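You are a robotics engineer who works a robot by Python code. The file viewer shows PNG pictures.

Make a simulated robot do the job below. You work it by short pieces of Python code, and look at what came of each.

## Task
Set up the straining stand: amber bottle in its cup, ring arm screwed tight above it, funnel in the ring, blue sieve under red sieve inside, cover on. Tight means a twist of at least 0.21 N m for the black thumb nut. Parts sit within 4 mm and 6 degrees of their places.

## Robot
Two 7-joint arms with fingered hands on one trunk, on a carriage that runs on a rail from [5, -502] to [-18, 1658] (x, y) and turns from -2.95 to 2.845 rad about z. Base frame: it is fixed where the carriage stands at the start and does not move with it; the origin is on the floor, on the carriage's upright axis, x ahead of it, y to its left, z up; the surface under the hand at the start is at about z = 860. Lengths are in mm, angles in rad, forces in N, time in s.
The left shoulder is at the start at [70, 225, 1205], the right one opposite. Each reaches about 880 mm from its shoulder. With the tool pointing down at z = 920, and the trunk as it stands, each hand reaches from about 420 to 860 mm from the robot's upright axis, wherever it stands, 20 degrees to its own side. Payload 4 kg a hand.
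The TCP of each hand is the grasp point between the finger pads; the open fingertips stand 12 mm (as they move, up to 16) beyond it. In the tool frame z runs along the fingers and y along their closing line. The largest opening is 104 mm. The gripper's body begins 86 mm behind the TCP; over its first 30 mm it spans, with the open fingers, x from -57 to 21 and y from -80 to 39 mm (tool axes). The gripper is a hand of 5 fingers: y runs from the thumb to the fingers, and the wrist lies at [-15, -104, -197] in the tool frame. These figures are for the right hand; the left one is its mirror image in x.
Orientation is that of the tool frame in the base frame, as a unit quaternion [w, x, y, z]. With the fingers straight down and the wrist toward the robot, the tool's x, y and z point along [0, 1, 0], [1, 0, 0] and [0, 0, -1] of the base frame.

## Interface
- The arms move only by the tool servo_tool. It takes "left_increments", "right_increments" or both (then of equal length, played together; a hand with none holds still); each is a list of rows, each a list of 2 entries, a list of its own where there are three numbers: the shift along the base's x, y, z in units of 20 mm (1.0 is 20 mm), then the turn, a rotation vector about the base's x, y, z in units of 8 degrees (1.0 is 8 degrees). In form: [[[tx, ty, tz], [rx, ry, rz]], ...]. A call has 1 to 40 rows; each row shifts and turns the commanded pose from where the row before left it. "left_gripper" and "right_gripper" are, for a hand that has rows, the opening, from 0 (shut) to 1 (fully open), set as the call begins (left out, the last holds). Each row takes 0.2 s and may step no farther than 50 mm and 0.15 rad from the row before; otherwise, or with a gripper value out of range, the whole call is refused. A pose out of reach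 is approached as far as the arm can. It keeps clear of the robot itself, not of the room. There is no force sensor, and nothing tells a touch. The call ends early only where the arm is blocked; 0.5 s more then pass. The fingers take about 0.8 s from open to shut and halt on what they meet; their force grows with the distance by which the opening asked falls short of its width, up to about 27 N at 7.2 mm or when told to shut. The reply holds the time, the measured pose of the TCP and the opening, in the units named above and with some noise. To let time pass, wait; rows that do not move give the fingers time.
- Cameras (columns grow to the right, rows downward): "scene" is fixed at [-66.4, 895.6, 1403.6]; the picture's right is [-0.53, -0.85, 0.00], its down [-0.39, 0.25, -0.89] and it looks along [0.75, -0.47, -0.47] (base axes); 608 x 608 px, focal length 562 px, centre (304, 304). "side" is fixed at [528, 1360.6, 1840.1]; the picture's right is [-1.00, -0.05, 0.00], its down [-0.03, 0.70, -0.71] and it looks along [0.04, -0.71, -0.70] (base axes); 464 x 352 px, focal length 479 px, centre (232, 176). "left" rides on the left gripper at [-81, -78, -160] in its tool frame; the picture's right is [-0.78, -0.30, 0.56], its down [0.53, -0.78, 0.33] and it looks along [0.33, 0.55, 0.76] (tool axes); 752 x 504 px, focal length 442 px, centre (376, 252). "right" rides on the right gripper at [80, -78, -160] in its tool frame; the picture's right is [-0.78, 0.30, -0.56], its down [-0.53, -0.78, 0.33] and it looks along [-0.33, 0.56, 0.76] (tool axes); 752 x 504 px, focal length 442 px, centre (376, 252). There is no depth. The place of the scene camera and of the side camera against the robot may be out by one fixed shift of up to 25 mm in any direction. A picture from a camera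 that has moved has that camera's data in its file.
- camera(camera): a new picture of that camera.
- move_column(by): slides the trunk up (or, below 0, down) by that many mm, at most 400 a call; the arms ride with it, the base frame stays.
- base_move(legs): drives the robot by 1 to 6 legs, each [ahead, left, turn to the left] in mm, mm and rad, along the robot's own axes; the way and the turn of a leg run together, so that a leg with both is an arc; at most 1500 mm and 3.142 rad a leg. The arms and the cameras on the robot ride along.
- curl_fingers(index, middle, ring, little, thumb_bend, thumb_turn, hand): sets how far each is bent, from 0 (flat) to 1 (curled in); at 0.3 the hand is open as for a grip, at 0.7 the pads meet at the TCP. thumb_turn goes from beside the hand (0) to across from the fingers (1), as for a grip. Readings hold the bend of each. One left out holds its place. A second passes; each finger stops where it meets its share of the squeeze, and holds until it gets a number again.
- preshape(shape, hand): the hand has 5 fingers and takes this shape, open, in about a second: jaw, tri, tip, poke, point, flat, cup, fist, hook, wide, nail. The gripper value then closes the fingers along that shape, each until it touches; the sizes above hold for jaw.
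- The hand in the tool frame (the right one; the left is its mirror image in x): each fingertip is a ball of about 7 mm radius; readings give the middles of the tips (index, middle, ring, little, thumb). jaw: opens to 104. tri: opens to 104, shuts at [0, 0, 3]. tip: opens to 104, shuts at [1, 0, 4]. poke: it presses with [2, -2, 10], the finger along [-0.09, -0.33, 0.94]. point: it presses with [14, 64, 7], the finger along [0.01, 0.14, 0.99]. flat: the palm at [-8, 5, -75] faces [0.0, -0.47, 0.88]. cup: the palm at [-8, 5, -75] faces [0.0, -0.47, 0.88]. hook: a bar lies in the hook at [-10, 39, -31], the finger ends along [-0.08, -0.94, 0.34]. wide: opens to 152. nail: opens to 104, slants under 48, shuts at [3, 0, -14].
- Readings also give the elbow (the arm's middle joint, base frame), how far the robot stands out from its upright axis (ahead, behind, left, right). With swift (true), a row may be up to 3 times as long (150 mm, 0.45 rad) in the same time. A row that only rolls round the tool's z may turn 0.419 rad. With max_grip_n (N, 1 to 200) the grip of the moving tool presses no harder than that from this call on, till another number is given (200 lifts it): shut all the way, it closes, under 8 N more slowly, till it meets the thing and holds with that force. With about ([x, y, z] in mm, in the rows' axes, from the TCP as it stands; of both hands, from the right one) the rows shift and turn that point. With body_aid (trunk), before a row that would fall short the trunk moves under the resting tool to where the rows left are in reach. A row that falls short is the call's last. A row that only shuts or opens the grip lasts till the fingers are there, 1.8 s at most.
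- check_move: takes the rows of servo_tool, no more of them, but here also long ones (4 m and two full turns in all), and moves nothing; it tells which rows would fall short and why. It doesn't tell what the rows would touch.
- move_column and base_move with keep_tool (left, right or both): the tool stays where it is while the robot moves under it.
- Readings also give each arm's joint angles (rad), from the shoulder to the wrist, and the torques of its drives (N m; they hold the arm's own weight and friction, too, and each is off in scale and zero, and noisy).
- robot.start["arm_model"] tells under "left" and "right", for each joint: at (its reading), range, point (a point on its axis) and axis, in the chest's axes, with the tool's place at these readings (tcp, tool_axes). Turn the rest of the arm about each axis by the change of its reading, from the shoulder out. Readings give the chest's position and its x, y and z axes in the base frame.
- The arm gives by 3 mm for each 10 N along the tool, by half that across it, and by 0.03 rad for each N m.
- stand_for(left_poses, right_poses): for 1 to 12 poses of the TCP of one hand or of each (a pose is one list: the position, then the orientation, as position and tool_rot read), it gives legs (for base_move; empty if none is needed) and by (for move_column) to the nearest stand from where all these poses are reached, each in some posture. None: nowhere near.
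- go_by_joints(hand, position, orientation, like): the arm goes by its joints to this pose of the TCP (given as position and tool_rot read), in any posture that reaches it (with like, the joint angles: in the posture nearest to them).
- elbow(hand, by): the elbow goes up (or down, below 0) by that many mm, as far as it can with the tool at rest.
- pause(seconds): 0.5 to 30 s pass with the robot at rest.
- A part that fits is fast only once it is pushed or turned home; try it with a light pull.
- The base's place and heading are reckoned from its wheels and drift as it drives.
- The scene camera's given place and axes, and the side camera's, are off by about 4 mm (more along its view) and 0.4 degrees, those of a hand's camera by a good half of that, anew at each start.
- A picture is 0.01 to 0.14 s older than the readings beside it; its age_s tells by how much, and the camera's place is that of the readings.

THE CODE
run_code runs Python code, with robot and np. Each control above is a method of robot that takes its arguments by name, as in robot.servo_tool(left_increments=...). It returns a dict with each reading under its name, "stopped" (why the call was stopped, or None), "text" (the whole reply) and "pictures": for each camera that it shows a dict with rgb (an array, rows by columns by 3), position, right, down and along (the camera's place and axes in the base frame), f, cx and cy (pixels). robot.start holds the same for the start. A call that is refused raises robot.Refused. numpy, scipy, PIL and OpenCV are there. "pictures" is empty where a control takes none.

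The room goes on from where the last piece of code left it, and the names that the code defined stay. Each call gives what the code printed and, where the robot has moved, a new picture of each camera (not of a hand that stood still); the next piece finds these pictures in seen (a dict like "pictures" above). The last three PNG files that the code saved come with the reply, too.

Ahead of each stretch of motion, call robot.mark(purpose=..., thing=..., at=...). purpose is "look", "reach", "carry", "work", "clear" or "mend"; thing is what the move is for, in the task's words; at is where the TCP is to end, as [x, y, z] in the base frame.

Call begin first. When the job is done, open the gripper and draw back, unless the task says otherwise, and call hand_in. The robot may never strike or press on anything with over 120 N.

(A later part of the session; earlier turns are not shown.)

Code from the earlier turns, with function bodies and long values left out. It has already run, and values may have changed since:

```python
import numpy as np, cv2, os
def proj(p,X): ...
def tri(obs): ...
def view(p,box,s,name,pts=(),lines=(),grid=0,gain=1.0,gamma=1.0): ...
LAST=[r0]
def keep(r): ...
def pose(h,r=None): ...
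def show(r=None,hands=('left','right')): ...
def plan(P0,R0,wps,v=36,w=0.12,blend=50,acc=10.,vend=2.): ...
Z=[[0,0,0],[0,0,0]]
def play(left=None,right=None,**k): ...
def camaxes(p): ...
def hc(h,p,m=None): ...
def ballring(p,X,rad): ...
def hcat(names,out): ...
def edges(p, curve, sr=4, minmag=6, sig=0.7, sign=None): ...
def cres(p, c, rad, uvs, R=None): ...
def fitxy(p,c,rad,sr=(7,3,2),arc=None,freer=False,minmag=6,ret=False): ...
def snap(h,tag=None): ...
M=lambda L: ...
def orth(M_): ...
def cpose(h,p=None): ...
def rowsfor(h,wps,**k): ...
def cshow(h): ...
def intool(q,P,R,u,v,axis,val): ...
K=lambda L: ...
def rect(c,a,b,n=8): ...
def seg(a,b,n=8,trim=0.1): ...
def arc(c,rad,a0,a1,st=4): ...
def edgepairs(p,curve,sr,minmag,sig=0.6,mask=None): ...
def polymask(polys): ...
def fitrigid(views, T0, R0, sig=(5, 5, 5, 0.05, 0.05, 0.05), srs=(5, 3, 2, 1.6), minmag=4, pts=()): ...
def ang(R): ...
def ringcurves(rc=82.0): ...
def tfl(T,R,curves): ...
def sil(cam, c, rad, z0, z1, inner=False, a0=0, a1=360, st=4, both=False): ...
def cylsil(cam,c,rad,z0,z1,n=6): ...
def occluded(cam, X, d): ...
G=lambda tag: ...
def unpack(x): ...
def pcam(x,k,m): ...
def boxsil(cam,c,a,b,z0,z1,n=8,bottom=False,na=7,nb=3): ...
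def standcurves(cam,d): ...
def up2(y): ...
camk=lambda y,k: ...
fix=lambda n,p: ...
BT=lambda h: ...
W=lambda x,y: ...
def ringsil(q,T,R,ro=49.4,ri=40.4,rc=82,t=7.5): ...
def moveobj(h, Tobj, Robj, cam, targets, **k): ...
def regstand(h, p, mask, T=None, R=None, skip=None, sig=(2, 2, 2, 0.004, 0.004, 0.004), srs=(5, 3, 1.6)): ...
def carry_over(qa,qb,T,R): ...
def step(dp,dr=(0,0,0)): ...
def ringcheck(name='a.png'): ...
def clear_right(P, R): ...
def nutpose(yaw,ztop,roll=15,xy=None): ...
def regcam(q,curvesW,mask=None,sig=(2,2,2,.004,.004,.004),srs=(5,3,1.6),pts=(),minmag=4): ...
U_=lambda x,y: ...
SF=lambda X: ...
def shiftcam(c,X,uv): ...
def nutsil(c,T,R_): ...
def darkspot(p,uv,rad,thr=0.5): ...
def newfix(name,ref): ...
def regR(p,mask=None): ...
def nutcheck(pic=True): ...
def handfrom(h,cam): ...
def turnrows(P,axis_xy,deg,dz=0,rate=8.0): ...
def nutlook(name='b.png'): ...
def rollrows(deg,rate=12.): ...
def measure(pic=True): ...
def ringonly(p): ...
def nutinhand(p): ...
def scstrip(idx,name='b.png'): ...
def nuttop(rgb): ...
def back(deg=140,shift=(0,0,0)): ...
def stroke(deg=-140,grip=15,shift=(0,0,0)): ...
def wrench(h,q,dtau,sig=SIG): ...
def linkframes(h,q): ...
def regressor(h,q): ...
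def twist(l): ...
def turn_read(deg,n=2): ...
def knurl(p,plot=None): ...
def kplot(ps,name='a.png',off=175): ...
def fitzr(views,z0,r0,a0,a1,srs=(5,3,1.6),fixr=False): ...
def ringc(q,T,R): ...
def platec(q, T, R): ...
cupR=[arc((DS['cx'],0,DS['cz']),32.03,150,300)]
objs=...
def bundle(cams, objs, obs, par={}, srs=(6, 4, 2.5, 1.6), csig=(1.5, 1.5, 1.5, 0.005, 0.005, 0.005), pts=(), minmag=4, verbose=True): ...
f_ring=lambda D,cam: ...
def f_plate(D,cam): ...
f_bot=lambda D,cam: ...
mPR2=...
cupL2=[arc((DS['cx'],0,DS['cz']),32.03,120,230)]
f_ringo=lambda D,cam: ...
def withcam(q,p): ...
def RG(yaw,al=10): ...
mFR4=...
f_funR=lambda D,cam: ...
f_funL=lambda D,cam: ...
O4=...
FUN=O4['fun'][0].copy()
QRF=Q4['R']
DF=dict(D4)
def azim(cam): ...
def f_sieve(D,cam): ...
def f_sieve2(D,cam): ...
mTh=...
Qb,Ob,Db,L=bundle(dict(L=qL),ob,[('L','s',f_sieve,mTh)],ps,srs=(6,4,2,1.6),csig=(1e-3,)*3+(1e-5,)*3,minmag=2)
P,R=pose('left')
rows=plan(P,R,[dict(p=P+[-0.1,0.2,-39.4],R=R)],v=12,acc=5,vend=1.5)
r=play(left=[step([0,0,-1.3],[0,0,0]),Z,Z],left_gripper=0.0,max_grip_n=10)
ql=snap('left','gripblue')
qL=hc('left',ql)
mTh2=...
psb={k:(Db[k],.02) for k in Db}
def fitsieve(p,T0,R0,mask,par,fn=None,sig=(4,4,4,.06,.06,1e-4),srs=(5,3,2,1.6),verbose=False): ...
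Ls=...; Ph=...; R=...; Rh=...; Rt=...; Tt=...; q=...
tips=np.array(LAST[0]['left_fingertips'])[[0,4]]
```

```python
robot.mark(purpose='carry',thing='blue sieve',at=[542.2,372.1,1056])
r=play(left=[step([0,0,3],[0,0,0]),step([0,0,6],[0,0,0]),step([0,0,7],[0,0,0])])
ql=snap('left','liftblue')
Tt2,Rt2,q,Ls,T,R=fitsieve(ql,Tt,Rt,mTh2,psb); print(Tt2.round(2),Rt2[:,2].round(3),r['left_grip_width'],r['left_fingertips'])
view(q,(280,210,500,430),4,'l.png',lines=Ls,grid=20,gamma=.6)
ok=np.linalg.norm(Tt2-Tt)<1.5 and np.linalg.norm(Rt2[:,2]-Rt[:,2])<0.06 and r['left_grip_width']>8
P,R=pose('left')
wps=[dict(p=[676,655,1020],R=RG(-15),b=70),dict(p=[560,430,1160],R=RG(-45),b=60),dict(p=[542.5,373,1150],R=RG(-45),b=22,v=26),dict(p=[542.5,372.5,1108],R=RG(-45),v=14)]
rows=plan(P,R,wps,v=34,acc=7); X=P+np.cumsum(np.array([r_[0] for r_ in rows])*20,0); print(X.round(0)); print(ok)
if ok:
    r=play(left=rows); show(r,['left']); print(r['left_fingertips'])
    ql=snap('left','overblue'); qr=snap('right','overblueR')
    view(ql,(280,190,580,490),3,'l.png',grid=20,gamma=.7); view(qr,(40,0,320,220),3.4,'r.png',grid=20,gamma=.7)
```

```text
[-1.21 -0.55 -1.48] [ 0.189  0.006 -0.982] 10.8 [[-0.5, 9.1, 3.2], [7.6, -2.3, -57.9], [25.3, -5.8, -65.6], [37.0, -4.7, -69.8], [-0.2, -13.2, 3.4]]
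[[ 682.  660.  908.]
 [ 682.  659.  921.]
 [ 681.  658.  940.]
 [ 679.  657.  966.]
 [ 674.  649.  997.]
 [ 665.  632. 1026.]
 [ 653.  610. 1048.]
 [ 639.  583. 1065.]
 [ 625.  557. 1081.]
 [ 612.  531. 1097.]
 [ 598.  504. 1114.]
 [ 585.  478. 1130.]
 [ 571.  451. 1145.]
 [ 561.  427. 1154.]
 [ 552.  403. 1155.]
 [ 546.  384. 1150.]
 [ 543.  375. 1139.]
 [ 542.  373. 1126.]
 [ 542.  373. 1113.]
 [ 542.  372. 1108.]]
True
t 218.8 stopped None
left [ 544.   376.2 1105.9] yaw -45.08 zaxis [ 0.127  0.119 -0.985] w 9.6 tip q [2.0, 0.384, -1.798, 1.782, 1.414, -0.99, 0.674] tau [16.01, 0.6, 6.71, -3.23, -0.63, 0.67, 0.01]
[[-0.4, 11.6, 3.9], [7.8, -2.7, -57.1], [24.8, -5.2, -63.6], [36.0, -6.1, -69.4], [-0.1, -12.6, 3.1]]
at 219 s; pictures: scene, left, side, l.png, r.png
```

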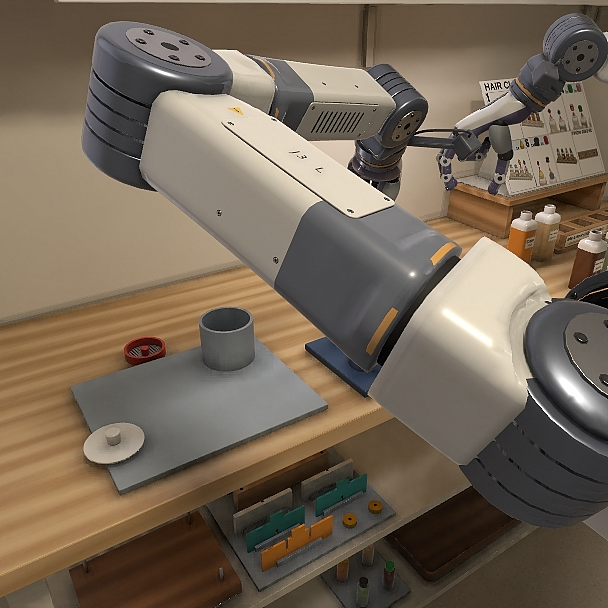

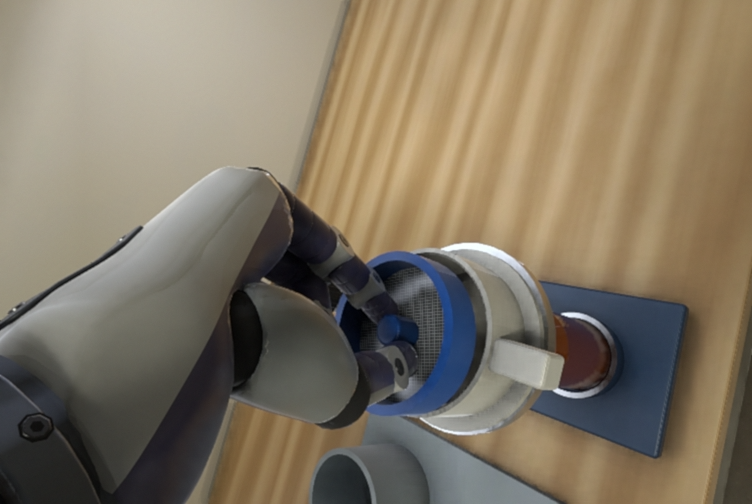

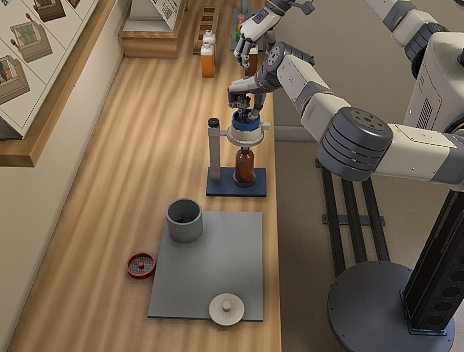

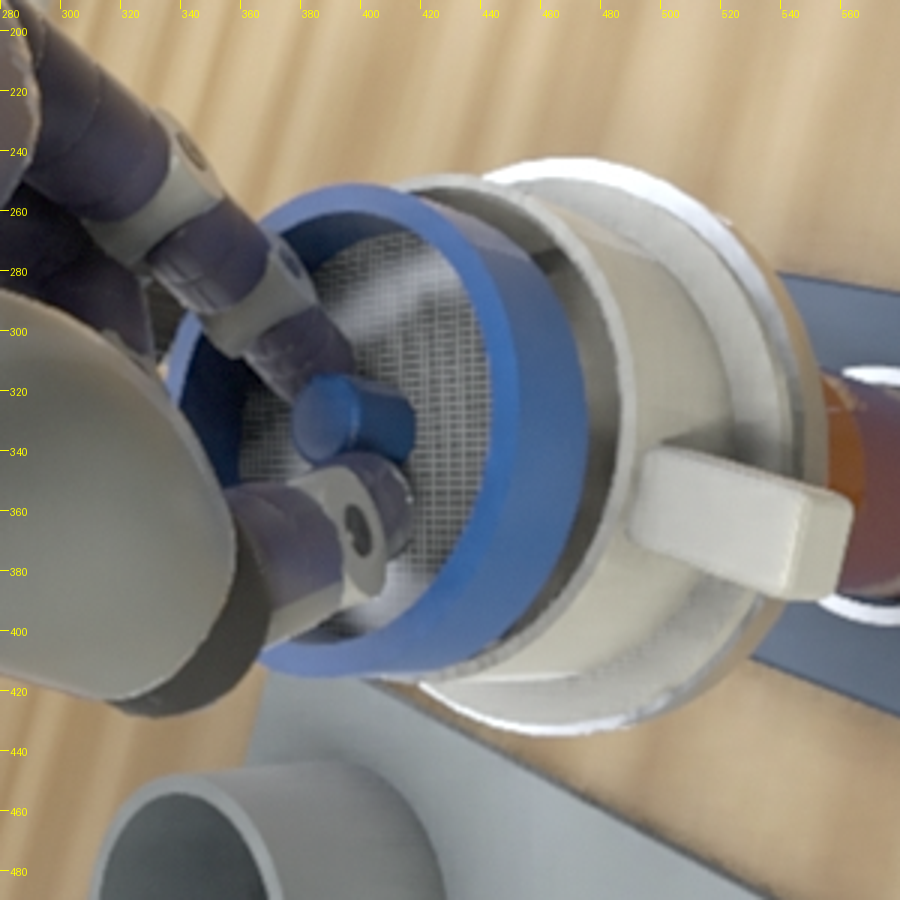

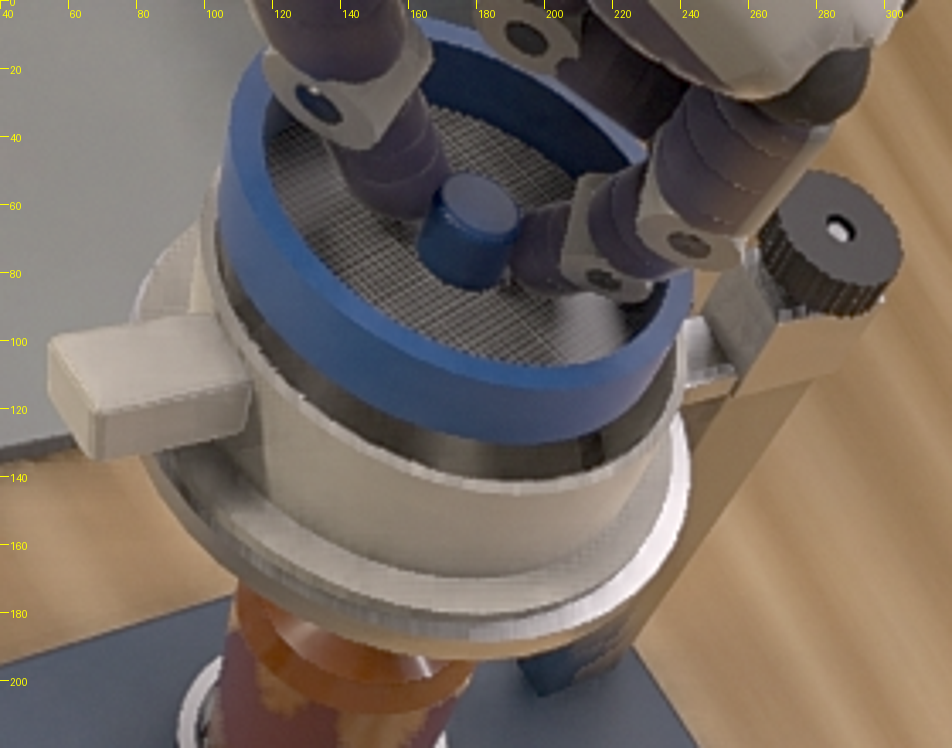

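```python
qL=hc('left',ql); qR=withcam(QRF,qr); Ph,Rh=handfrom('left',qL)
mHR=polymask([[(108,0),(115,25),(135,48),(150,68),(168,68),(176,48),(170,10),(178,0)],[(176,0),(182,20),(225,48),(205,48),(192,58),(190,85),(232,92),(240,82),(264,78),(300,0)]])
mSR=polymask([[(100,60),(103,25),(120,0),(260,0),(246,85),(238,105),(215,130),(185,134),(140,120),(110,92)]])
mSL=polymask([[(280,190),(365,258),(400,247),(430,252),(465,280),(480,330),(470,378),(445,410),(400,420),(330,432),(280,430)]])
mTabL=polymask([[(487,335),(568,350),(565,393),(540,395),(485,370)]]); mTabR=polymask([[(50,92),(112,88),(116,125),(66,138),(50,120)]])
def f_sv(D,cam):
    a=azim(cam)
    return [arc((0,0,0),D['so'],a+90,a+270),arc((0,0,0),D['si'],0,360),arc((0,0,-D['sh']),D['so'],a-68,a+68),arc((0,0,-D['mz']),D['si'],a+125,a+235),arc((0,0,-D['mz']),D['kr'],a-60,a+60,10)]
def f_fu(D,cam):
    a=azim(cam); return [arc((0,0,0),D['fi'],a-76,a+76),arc((0,0,D['fb']),D['fr'],a+10,a+60)]
f_fuL=lambda D,cam:[arc((0,0,0),D['fi'],azim(cam)-80,azim(cam)+80)]
mPL5=mSL|mTabL|polymask([[(430,235),(520,250),(560,320),(548,400),(500,440),(420,440)]])
def fitover(qL,qR,Ts,Rs,parS,mHL=mTh2,mHR=mHR,mSL=mSL,mSR=mSR,srs=(5,3,2,1.6),fsig=.5,cupm=True):
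    par=dict(x0=(-143.5,.01),pyn=(DF['pyn'],.05),ro=(DF['ro'],.05),fi=(DF['fi'],.05),fb=(DF['fb'],.05),fr=(DF['fr'],.05),**parS)
    ob=dict(stand=objs['stand'],ring=(O4['ring'][0],O4['ring'][1],(.2,.2,.2,.001,.001,1e-4)),fun=(FUN,np.eye(3),(fsig,fsig,.1,.002,.002,1e-4)),s=(Ts,Rs,(5,5,5,.08,.08,1e-4)))
    obs=[('R','stand',f_plate,mPR2|mFR4),('L','stand',f_plate,mPL5),('R','stand',lambda D,c:cupR,None),('L','stand',lambda D,c:cupL2,mPL5),('R','ring',f_ringo,mFR4),('L','ring',lambda D,c:sil(c,(0,0),D['ro'],0,7,False,110,260),mSL|mTabL),
         ('R','fun',f_fu,mSR),('L','fun',f_fuL,mSL),('R','s',f_sv,mHR),('L','s',f_sv,mHL)]
    return bundle(dict(R=qR,L=qL),ob,obs,par,srs=srs,csig=dict(R=(.3,.3,.3,.001,.001,.001),L=(1.5,1.5,2,.005,.005,.005)),minmag=3)
psb2={k:(Db[k],.4) for k in Db}
Q5,O5,D5,L=fitover(qL,qR,Ph+Rh@Tt2,Rh@Rt2,psb2,srs=(7,5,3,2,1.6))
T,R=O5['s']; print('bottom centre - funnel rim',T+R@[0,0,-D5['sh']]-O5['fun'][0])
view(Q5['L'],(320,220,580,450),3.6,'l.png',lines=L['L'],grid=20,gamma=.7); view(Q5['R'],(60,0,280,200),4.2,'r.png',lines=L['R'],grid=20,gamma=.7)
for k,(a,b) in dict(idxDIP=((217,82),(376,280)),idxPIP=((242.5,71.5),(343,238)),thIP=((132.5,30),(399,366))).items():
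    X,e=tri([(Q5['R'],*a),(Q5['L'],*b)]); Ph,Rh=handfrom('left',Q5['L']); print(k,'tool',(Rh.T@(X-Ph)).round(1),'sieve',(X-T).round(1),e)
```

```text
cam R [ 0.14  0.04 -0.62] [ 0.    0.01 -0.02]
cam L [-0.06  1.99 -1.76] [ 0.16  0.17 -0.2 ]
stand [ 624.38  371.28 1042.45] axis [0. 0. 1.] sd [0.01 0.01 0.01] [0. 0.]
ring [ 543.62  371.51 1041.66] axis [-0.003  0.     1.   ] sd [0.15 0.13 0.18] [0.06 0.06]
fun [ 541.89  372.48 1083.83] axis [0.    0.001 1.   ] sd [0.2  0.16 0.1 ] [0.14 0.12]
s [ 541.59  375.25 1104.92] axis [ 0.023 -0.007  1.   ] sd [0.21 0.19 0.24] [0.17 0.2 ]
{'x0': (-143.5, 0.01), 'pyn': (-53.2, 0.05), 'ro': (48.65, 0.05), 'fi': (36.31, 0.11), 'fb': (-33.83, 0.05), 'fr': (45.45, 0.05), 'so': (34.92, 0.09), 'si': (30.6, 0.07), 'sh': (15.77, 0.16), 'mz': (14.2, 0.23), 'kz': (2.01, 0.4), 'kr': (6.98, 0.13)}
[('R', 'stand', 38, 0.19), ('L', 'stand', 28, 0.18), ('R', 'stand', 37, 0.01), ('L', 'stand', 27, 0.02), ('R', 'ring', 42, 0.16), ('L', 'ring', 28, 0.18), ('R', 'fun', 49, 0.12), ('L', 'fun', 31, 0.2), ('R', 's', 103, 0.04), ('L', 's', 102, 0.16)] []
bottom centre - funnel rim [-0.662  2.894  5.332]
idxDIP tool [-8.8 19.1 -8.8] sieve [  8.8 -19.6   4.4] [[0.2, -0.2], [0.4, -0.0]]
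idxPIP tool [-14.1  27.  -35.8] sieve [  7.3 -32.1  30.1] [[-0.0, 0.0], [0.0, 0.0]]
thIP tool [-10.4 -24.4 -19.3] sieve [-24.3   8.9  14.4] [[0.0, -0.0], [0.1, 0.0]]
at 219 s; pictures: l.png, r.png
```

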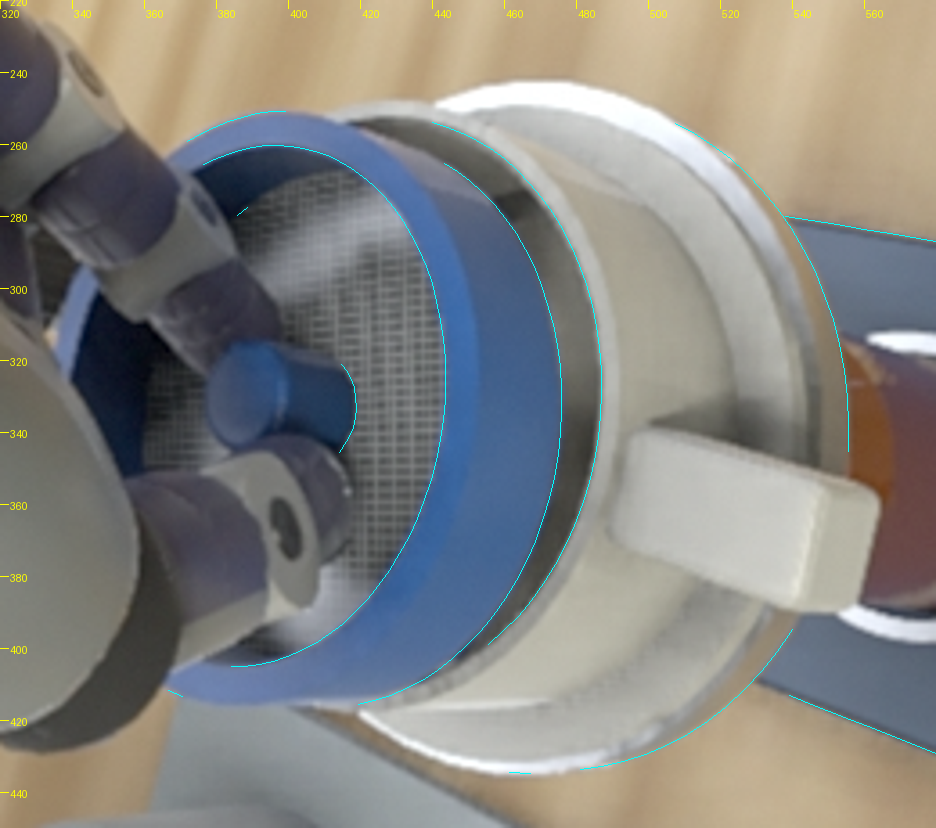

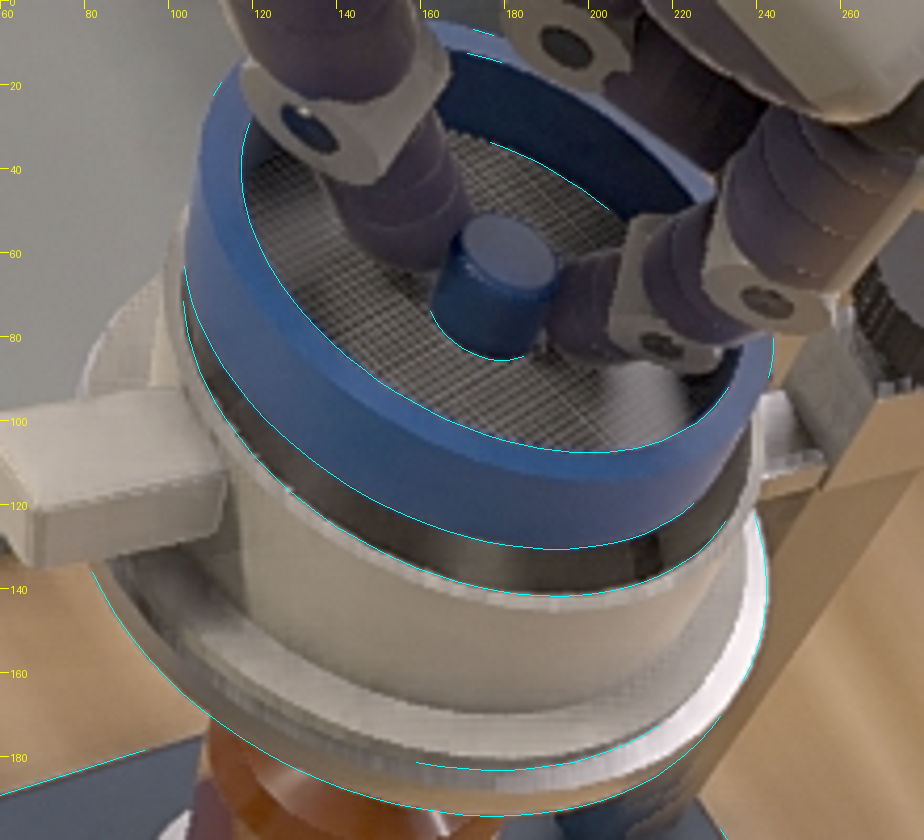

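```python
r=play(left=[step([0.2,-1.5,-1.0],np.degrees([-0.0035,-0.0115,0])),step([0.1,-1.3,-1.3],np.degrees([-0.0035,-0.0115,0]))]); show(r,['left'])
ql=snap('left','overblue2'); qr=snap('right','overblue2R')
qL=hc('left',ql); qR=withcam(QRF,qr)
mHR2=np.maximum(mHR,np.roll(mHR,(4,3),(0,1))); mSR2=np.maximum(mSR,np.roll(mSR,(4,3),(0,1)))
psb2={k:(D5[k],.15) for k in Db}
Q6,O6,D6,L=fitover(qL,qR,O5['s'][0]+[0.3,-2.8,-2.3],np.eye(3),psb2,mHR=mHR2,mSR=mSR2,srs=(5,3,2,1.6))
T,R=O6['s']; print('bottom centre - funnel rim',T+R@[0,0,-D6['sh']]-O6['fun'][0])
view(Q6['L'],(320,220,580,450),3.6,'l.png',lines=L['L'],grid=20,gamma=.7); view(Q6['R'],(60,0,280,200),4.2,'r.png',lines=L['R'],grid=20,gamma=.7)
```

```text
t 219.4 stopped None
left [ 544.1  371.8 1104.1] yaw -45.04 zaxis [ 0.145  0.108 -0.984] w 9.6 tip q [1.997, 0.382, -1.801, 1.796, 1.374, -0.976, 0.709] tau [15.94, 0.96, 6.78, -2.49, -0.64, 0.69, 0.05]
cam R [ 0.23  0.02 -0.48] [-0.01 -0.   -0.03]
cam L [ 0.74  1.77 -2.46] [ 0.21  0.17 -0.21]
stand [ 624.38  371.28 1042.45] axis [0. 0. 1.] sd [0.01 0.01 0.01] [0. 0.]
ring [ 543.59  371.56 1041.67] axis [-0.003 -0.     1.   ] sd [0.16 0.12 0.18] [0.06 0.06]
fun [ 541.86  372.55 1083.82] axis [0. 0. 1.] sd [0.2  0.15 0.1 ] [0.11 0.11]
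s [ 544.51  374.05 1098.65] axis [ 0.021 -0.004  1.   ] sd [0.24 0.19 0.3 ] [0.21 0.25]
{'x0': (-143.5, 0.01), 'pyn': (-53.2, 0.05), 'ro': (48.63, 0.04), 'fi': (36.34, 0.1), 'fb': (-33.83, 0.05), 'fr': (45.45, 0.05), 'so': (35.38, 0.13), 'si': (31.21, 0.08), 'sh': (20.76, 0.25), 'mz': (14.2, 0.14), 'kz': (2.01, 0.15), 'kr': (7.11, 0.13)}
[('R', 'stand', 38, 0.01), ('L', 'stand', 30, 0.19), ('R', 'stand', 37, 0.01), ('L', 'stand', 27, 0.01), ('R', 'ring', 42, 0.14), ('L', 'ring', 28, 0.22), ('R', 'fun', 49, 0.19), ('L', 'fun', 32, 0.2), ('R', 's', 106, 0.21), ('L', 's', 79, 0.45)] []
bottom centre - funnel rim [ 2.219  1.581 -5.925]
at 219 s; pictures: scene, left, side, l.png, r.png
```

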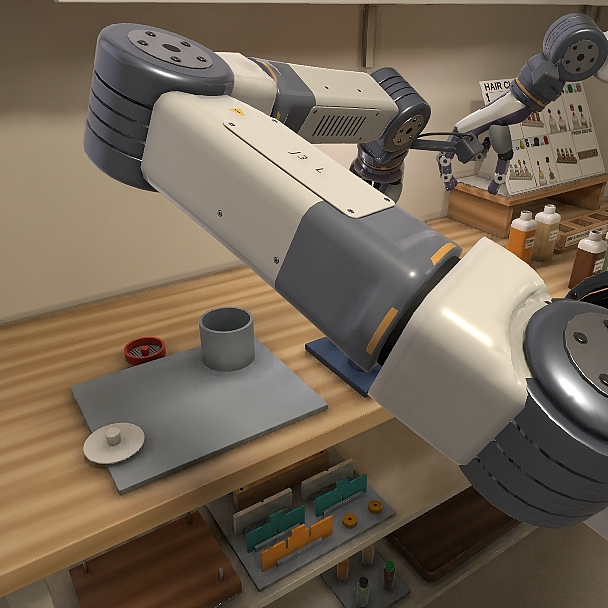

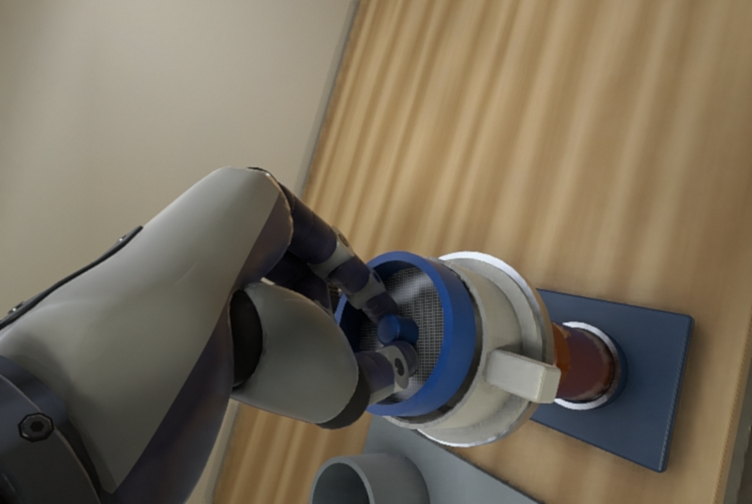

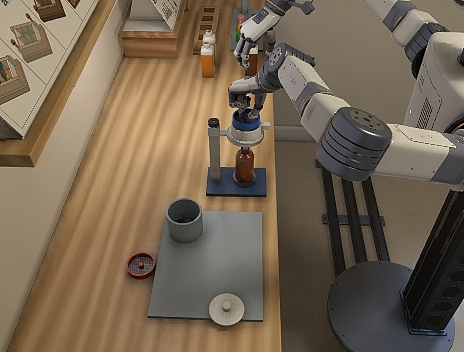

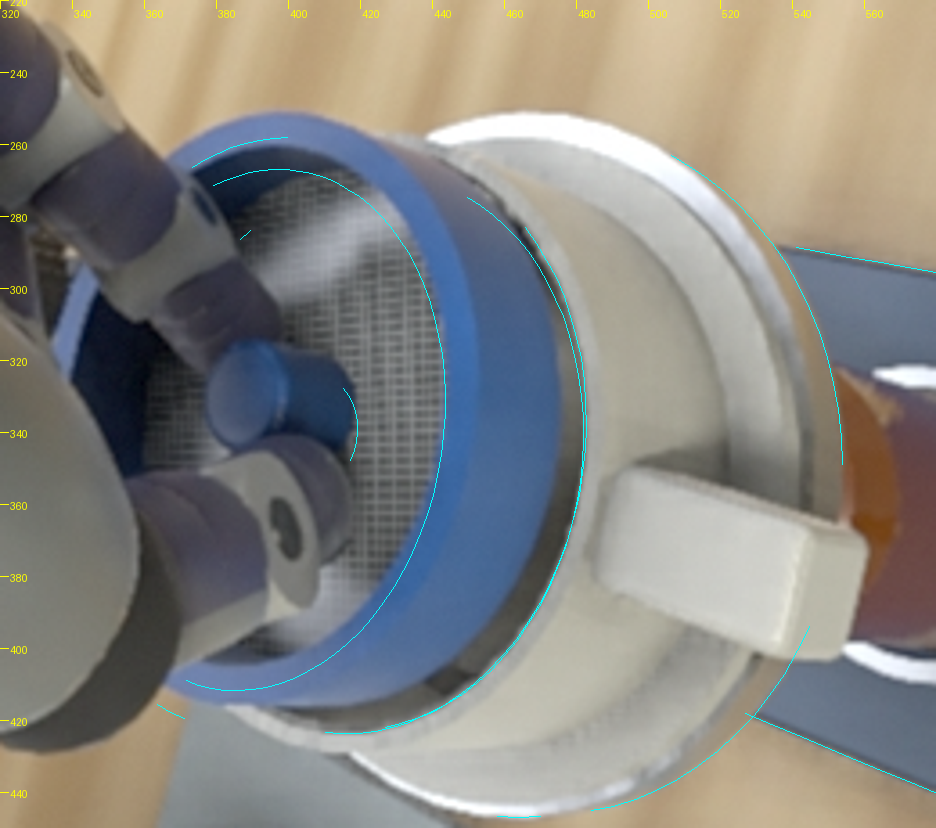

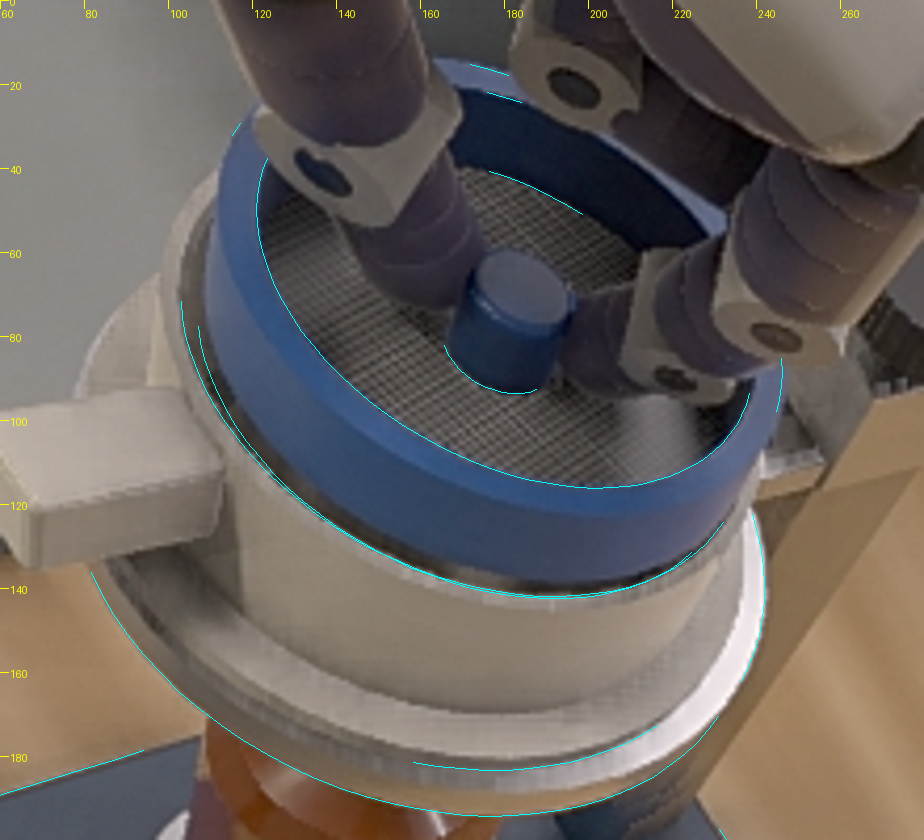

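```python
Ts,Rs_=carry_over(Q5['L'],Q6['L'],*O5['s']); print(Ts)
psb2={k:(D5[k],.1) for k in Db}
Q6,O6,D6,L=fitover(withcam(Q6['L'],ql),qR,Ts,Rs_,psb2,mHR=np.roll(mHR,(8,4),(0,1))|mHR,mSR=np.roll(mSR,(6,3),(0,1)),srs=(3,2,1.6))
T,R=O6['s']; print('bottom centre - funnel rim',T+R@[0,0,-D6['sh']]-O6['fun'][0])
view(Q6['L'],(320,220,580,450),3.6,'l.png',lines=L['L'],grid=20,gamma=.7); view(Q6['R'],(60,0,280,200),4.2,'r.png',lines=L['R'],grid=20,gamma=.7)
```

```text
[ 542.091  370.985 1102.697]
cam R [ 0.27  0.01 -0.58] [-0.   -0.01 -0.03]
cam L [-0.16  0.18  0.25] [-0.02 -0.01 -0.03]
stand [ 624.38  371.28 1042.45] axis [0. 0. 1.] sd [0.01 0.01 0.01] [0. 0.]
ring [ 543.61  371.57 1041.67] axis [-0.003 -0.     1.   ] sd [0.16 0.12 0.18] [0.06 0.06]
fun [ 541.9   372.57 1083.82] axis [0.001 0.001 1.   ] sd [0.2  0.15 0.1 ] [0.12 0.12]
s [ 541.87  371.03 1103.07] axis [0.004 0.005 1.   ] sd [0.21 0.17 0.26] [0.16 0.18]
{'x0': (-143.5, 0.01), 'pyn': (-53.2, 0.05), 'ro': (48.64, 0.04), 'fi': (36.39, 0.1), 'fb': (-33.83, 0.05), 'fr': (45.47, 0.06), 'so': (34.89, 0.06), 'si': (30.58, 0.05), 'sh': (15.76, 0.08), 'mz': (14.2, 0.09), 'kz': (2.01, 0.1), 'kr': (6.98, 0.07)}
[('R', 'stand', 38, 0.01), ('L', 'stand', 30, 0.17), ('R', 'stand', 37, 0.01), ('L', 'stand', 27, 0.02), ('R', 'ring', 42, 0.17), ('L', 'ring', 28, 0.21), ('R', 'fun', 49, 0.19), ('L', 'fun', 32, 0.16), ('R', 's', 101, 0.08), ('L', 's', 100, 0.14)] []
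bottom centre - funnel rim [-0.087 -1.62   3.489]
at 219 s; pictures: l.png, r.png
```

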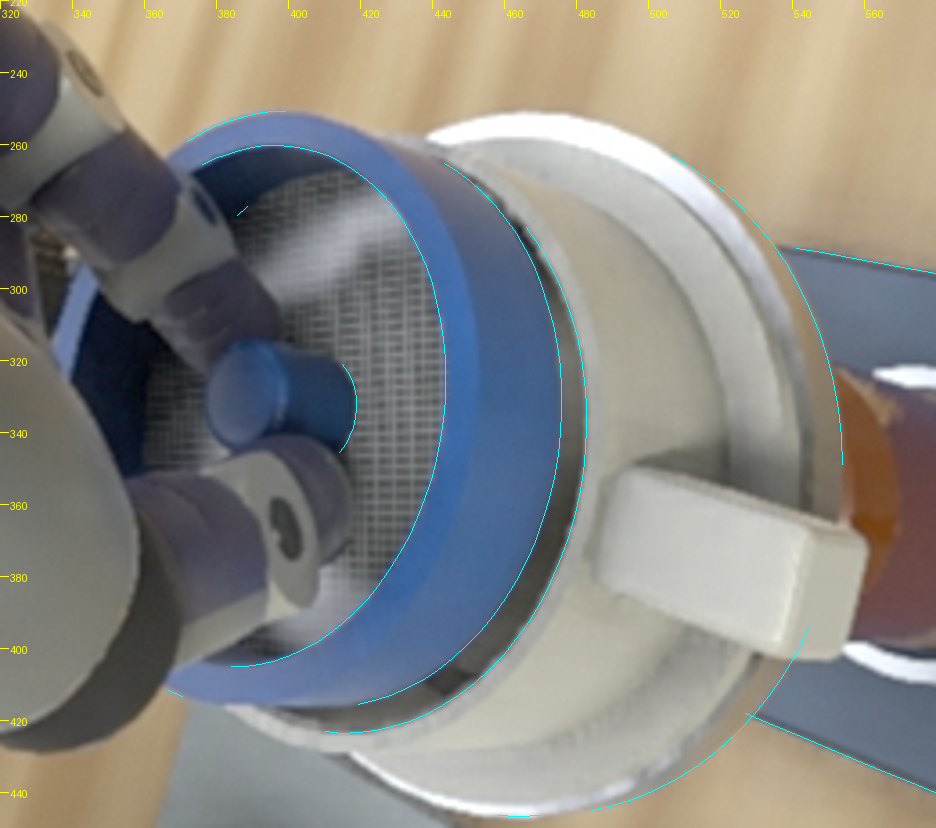

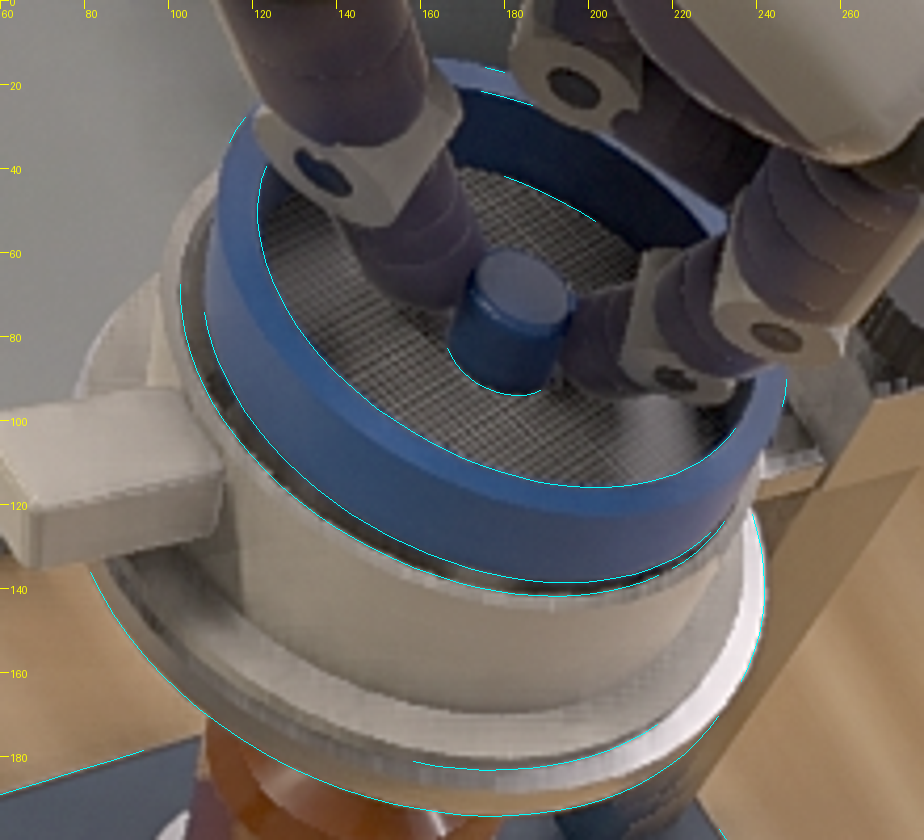

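```python
def shifted(q,p,d):
    q=withcam(q,p); q['position']=np.array(q['position'])+d; return q
def remeasure(Qp,Op,Dp,d,tag,keys,**k):
    ql=snap('left',tag); qr=snap('right',tag+'R')
    T0,R0=Op['s']; du=np.round(proj(QRF,T0+d)-proj(QRF,O5['s'][0])).astype(int)
    kw=dict(mHR=np.roll(mHR,(du[1],du[0]),(0,1))|mHR,mSR=np.roll(mSR,(du[1]-2,du[0]),(0,1)),srs=(4,3,2,1.6)); kw.update(k)
    Q,O,D,L=fitover(shifted(Qp['L'],ql,d),withcam(QRF,qr),T0+d,R0,{k:(Dp[k],.02) for k in keys},**kw)
    T,R=O['s']; e=T+R@[0,0,-D['sh']]-O['fun'][0]; print('bottom centre - funnel rim',e.round(2))
    view(Q['L'],(320,220,580,450),3.6,'l.png',lines=L['L'],grid=20,gamma=.7); view(Q['R'],(60,0,280,200),4.2,'r.png',lines=L['R'],grid=20,gamma=.7)
    return Q,O,D,e
d=np.array([0.1,1.6,-1.3])
r=play(left=[step(d,[0,0,0])]); show(r,['left'])
Q7,O7,D7,e=remeasure(Q6,O6,D6,d,'overblue3',list(Db))
```

```text
t 219.8 stopped None
left [ 543.4  373.3 1102.3] yaw -45.05 zaxis [ 0.147  0.108 -0.983] w 9.6 tip q [1.995, 0.387, -1.801, 1.801, 1.368, -0.974, 0.71] tau [15.95, 1.06, 6.78, -2.62, -0.69, 0.72, -0.02]
cam R [ 0.22  0.03 -0.36] [ 0.   -0.01 -0.03]
cam L [-0.49  0.33 -0.03] [-0.1  -0.1  -0.03]
stand [ 624.38  371.28 1042.45] axis [ 0. -0.  1.] sd [0.01 0.01 0.01] [0. 0.]
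ring [ 543.72  371.53 1041.65] axis [-0.003  0.     1.   ] sd [0.13 0.12 0.18] [0.06 0.06]
fun [ 542.04  372.55 1083.82] axis [0.001 0.001 1.   ] sd [0.18 0.14 0.1 ] [0.12 0.12]
s [ 541.73  372.65 1101.96] axis [0.002 0.006 1.   ] sd [0.17 0.15 0.22] [0.15 0.15]
{'x0': (-143.5, 0.01), 'pyn': (-53.2, 0.05), 'ro': (48.63, 0.04), 'fi': (36.39, 0.08), 'fb': (-33.83, 0.05), 'fr': (45.47, 0.05), 'so': (34.89, 0.02), 'si': (30.58, 0.02), 'sh': (15.76, 0.02), 'mz': (14.2, 0.02), 'kz': (2.01, 0.02), 'kr': (6.98, 0.02)}
[('R', 'stand', 38, 0.0), ('L', 'stand', 30, 0.19), ('R', 'stand', 37, 0.0), ('L', 'stand', 27, 0.0), ('R', 'ring', 42, 0.19), ('L', 'ring', 28, 0.2), ('R', 'fun', 48, 0.17), ('L', 'fun', 37, 0.18), ('R', 's', 100, 0.01), ('L', 's', 101, 0.01)] []
bottom centre - funnel rim [-0.34  0.    2.37]
at 220 s; pictures: scene, side, l.png, r.png
```

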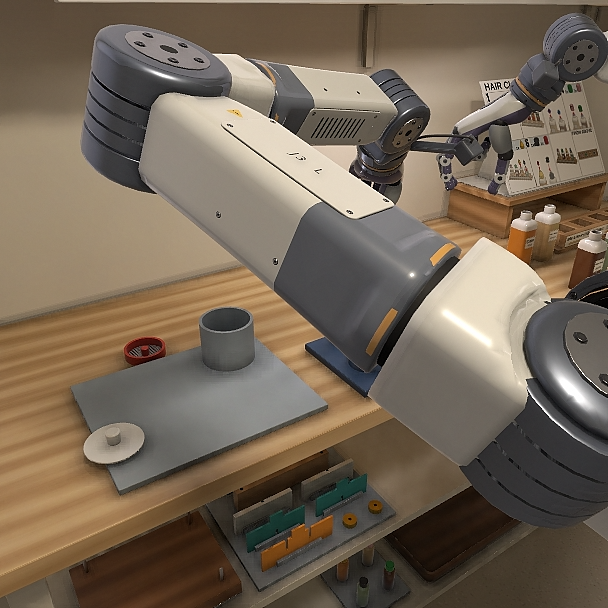

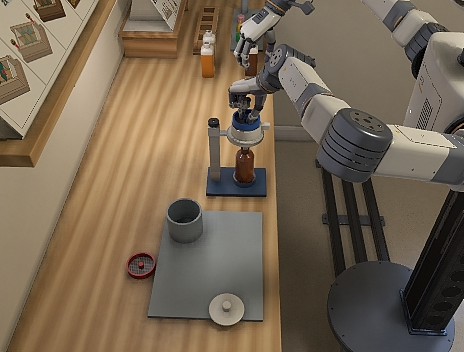

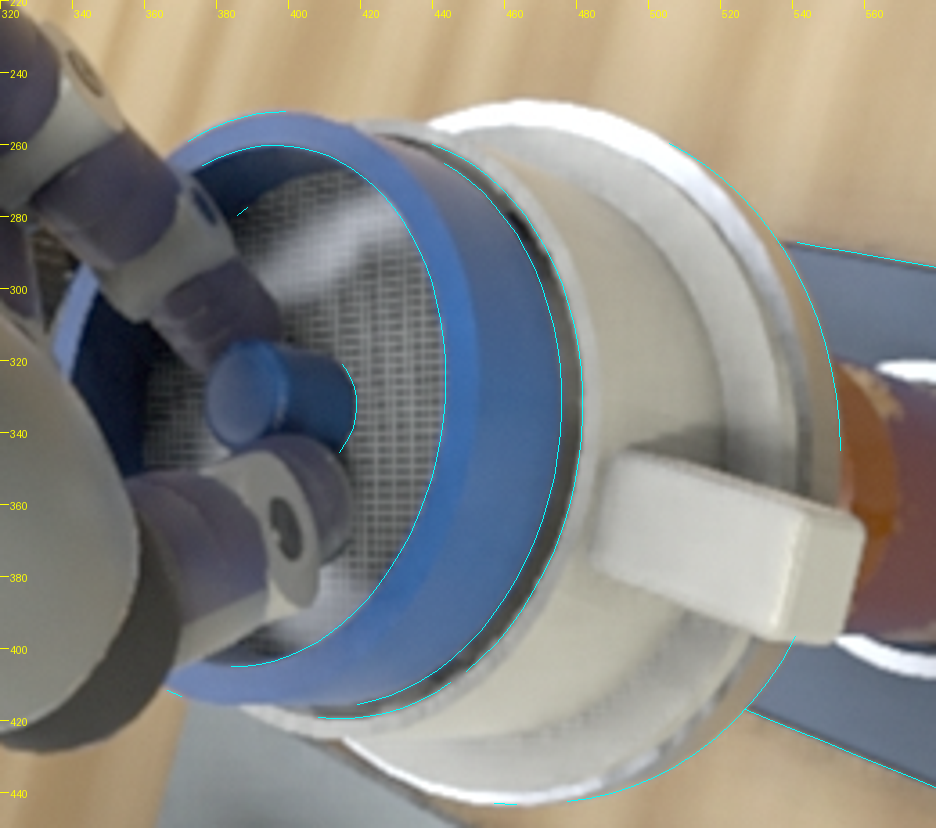

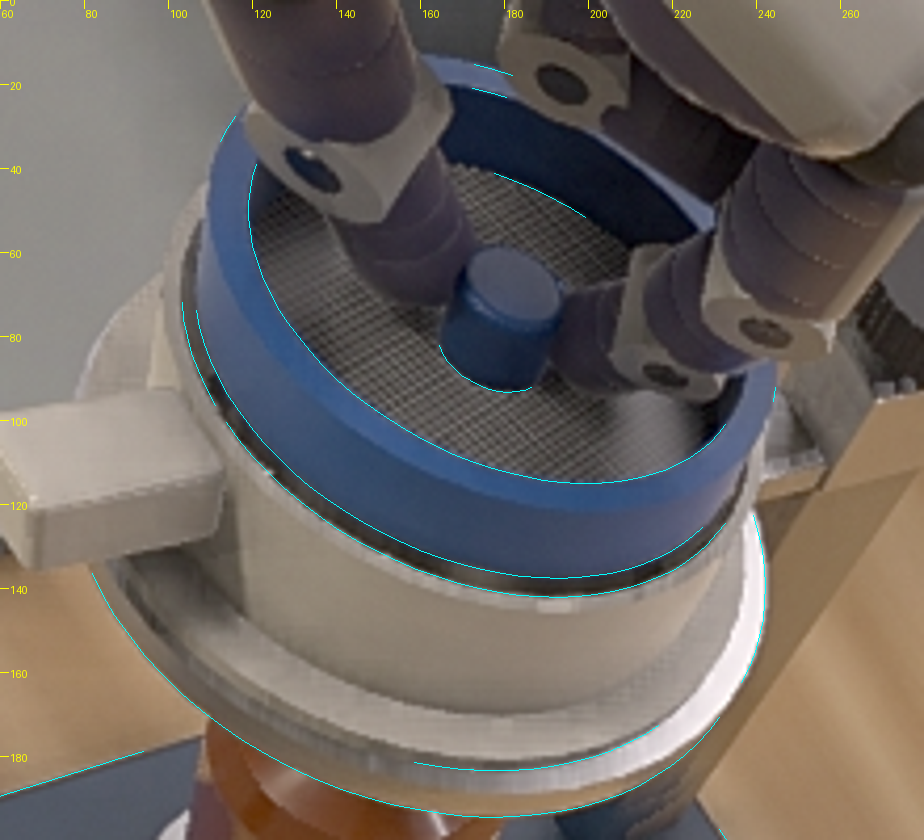

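```python
def inhand(pa,pb,box=(385,255,450,330)):
    a=cv2.GaussianBlur(pa['rgb'].astype(np.float32),(0,0),1); b=cv2.GaussianBlur(pb['rgb'].astype(np.float32),(0,0),1)
    f=lambda im:(im[...,2]-im[...,0])/(im.sum(2)+30)
    A=f(a)[box[1]:box[3],box[0]:box[2]]; B=f(b)[box[1]-8:box[3]+8,box[0]-8:box[2]+8]
    m=cv2.matchTemplate(B,A,cv2.TM_CCOEFF_NORMED); j=np.unravel_index(m.argmax(),m.shape); return (j[1]-8,j[0]-8),round(float(m.max()),2)
r=play(left=[step([0.3,0,-2],[0,0,0]),step([0,0,-2.5],[0,0,0]),step([0,0,-2.5],[0,0,0])])
ql=snap('left'); s_,c_=inhand(G('overblue3'),ql); print(s_,c_)
if max(abs(s_[0]),abs(s_[1]))<=2:
    r=play(left=[step([0,0,z],[0,0,0]) for z in (-4,-6,-6,-4,-2)])
show(r,['left']); print(r['left_fingertips'])
ql=snap('left','inblue'); qr=snap('right','inblueR'); qd=snap('side'); print(inhand(G('overblue3'),ql))
view(ql,(300,220,560,450),3.6,'l.png',grid=20,gamma=.7); view(qr,(60,0,280,200),4.2,'r.png',grid=20,gamma=.7); view(qd,(205,85,285,155),10,'s.png',gamma=.8)
```

```text
(np.int64(0), np.int64(0)) 1.0
t 222.2 stopped None
left [ 544.2  374.1 1074.3] yaw -44.89 zaxis [ 0.145  0.108 -0.984] w 9.6 tip q [1.948, 0.387, -1.827, 1.824, 1.288, -0.951, 0.759] tau [16.42, 0.3, 6.8, -2.18, -0.7, 0.59, 0.07]
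[[-0.4, 11.6, 3.9], [7.8, -2.7, -57.1], [25.7, -4.6, -62.7], [36.0, -6.1, -69.4], [-0.1, -12.6, 3.1]]
((np.int64(-3), np.int64(1)), 0.43)
at 222 s; pictures: scene, left, side, l.png, r.png, s.png
```

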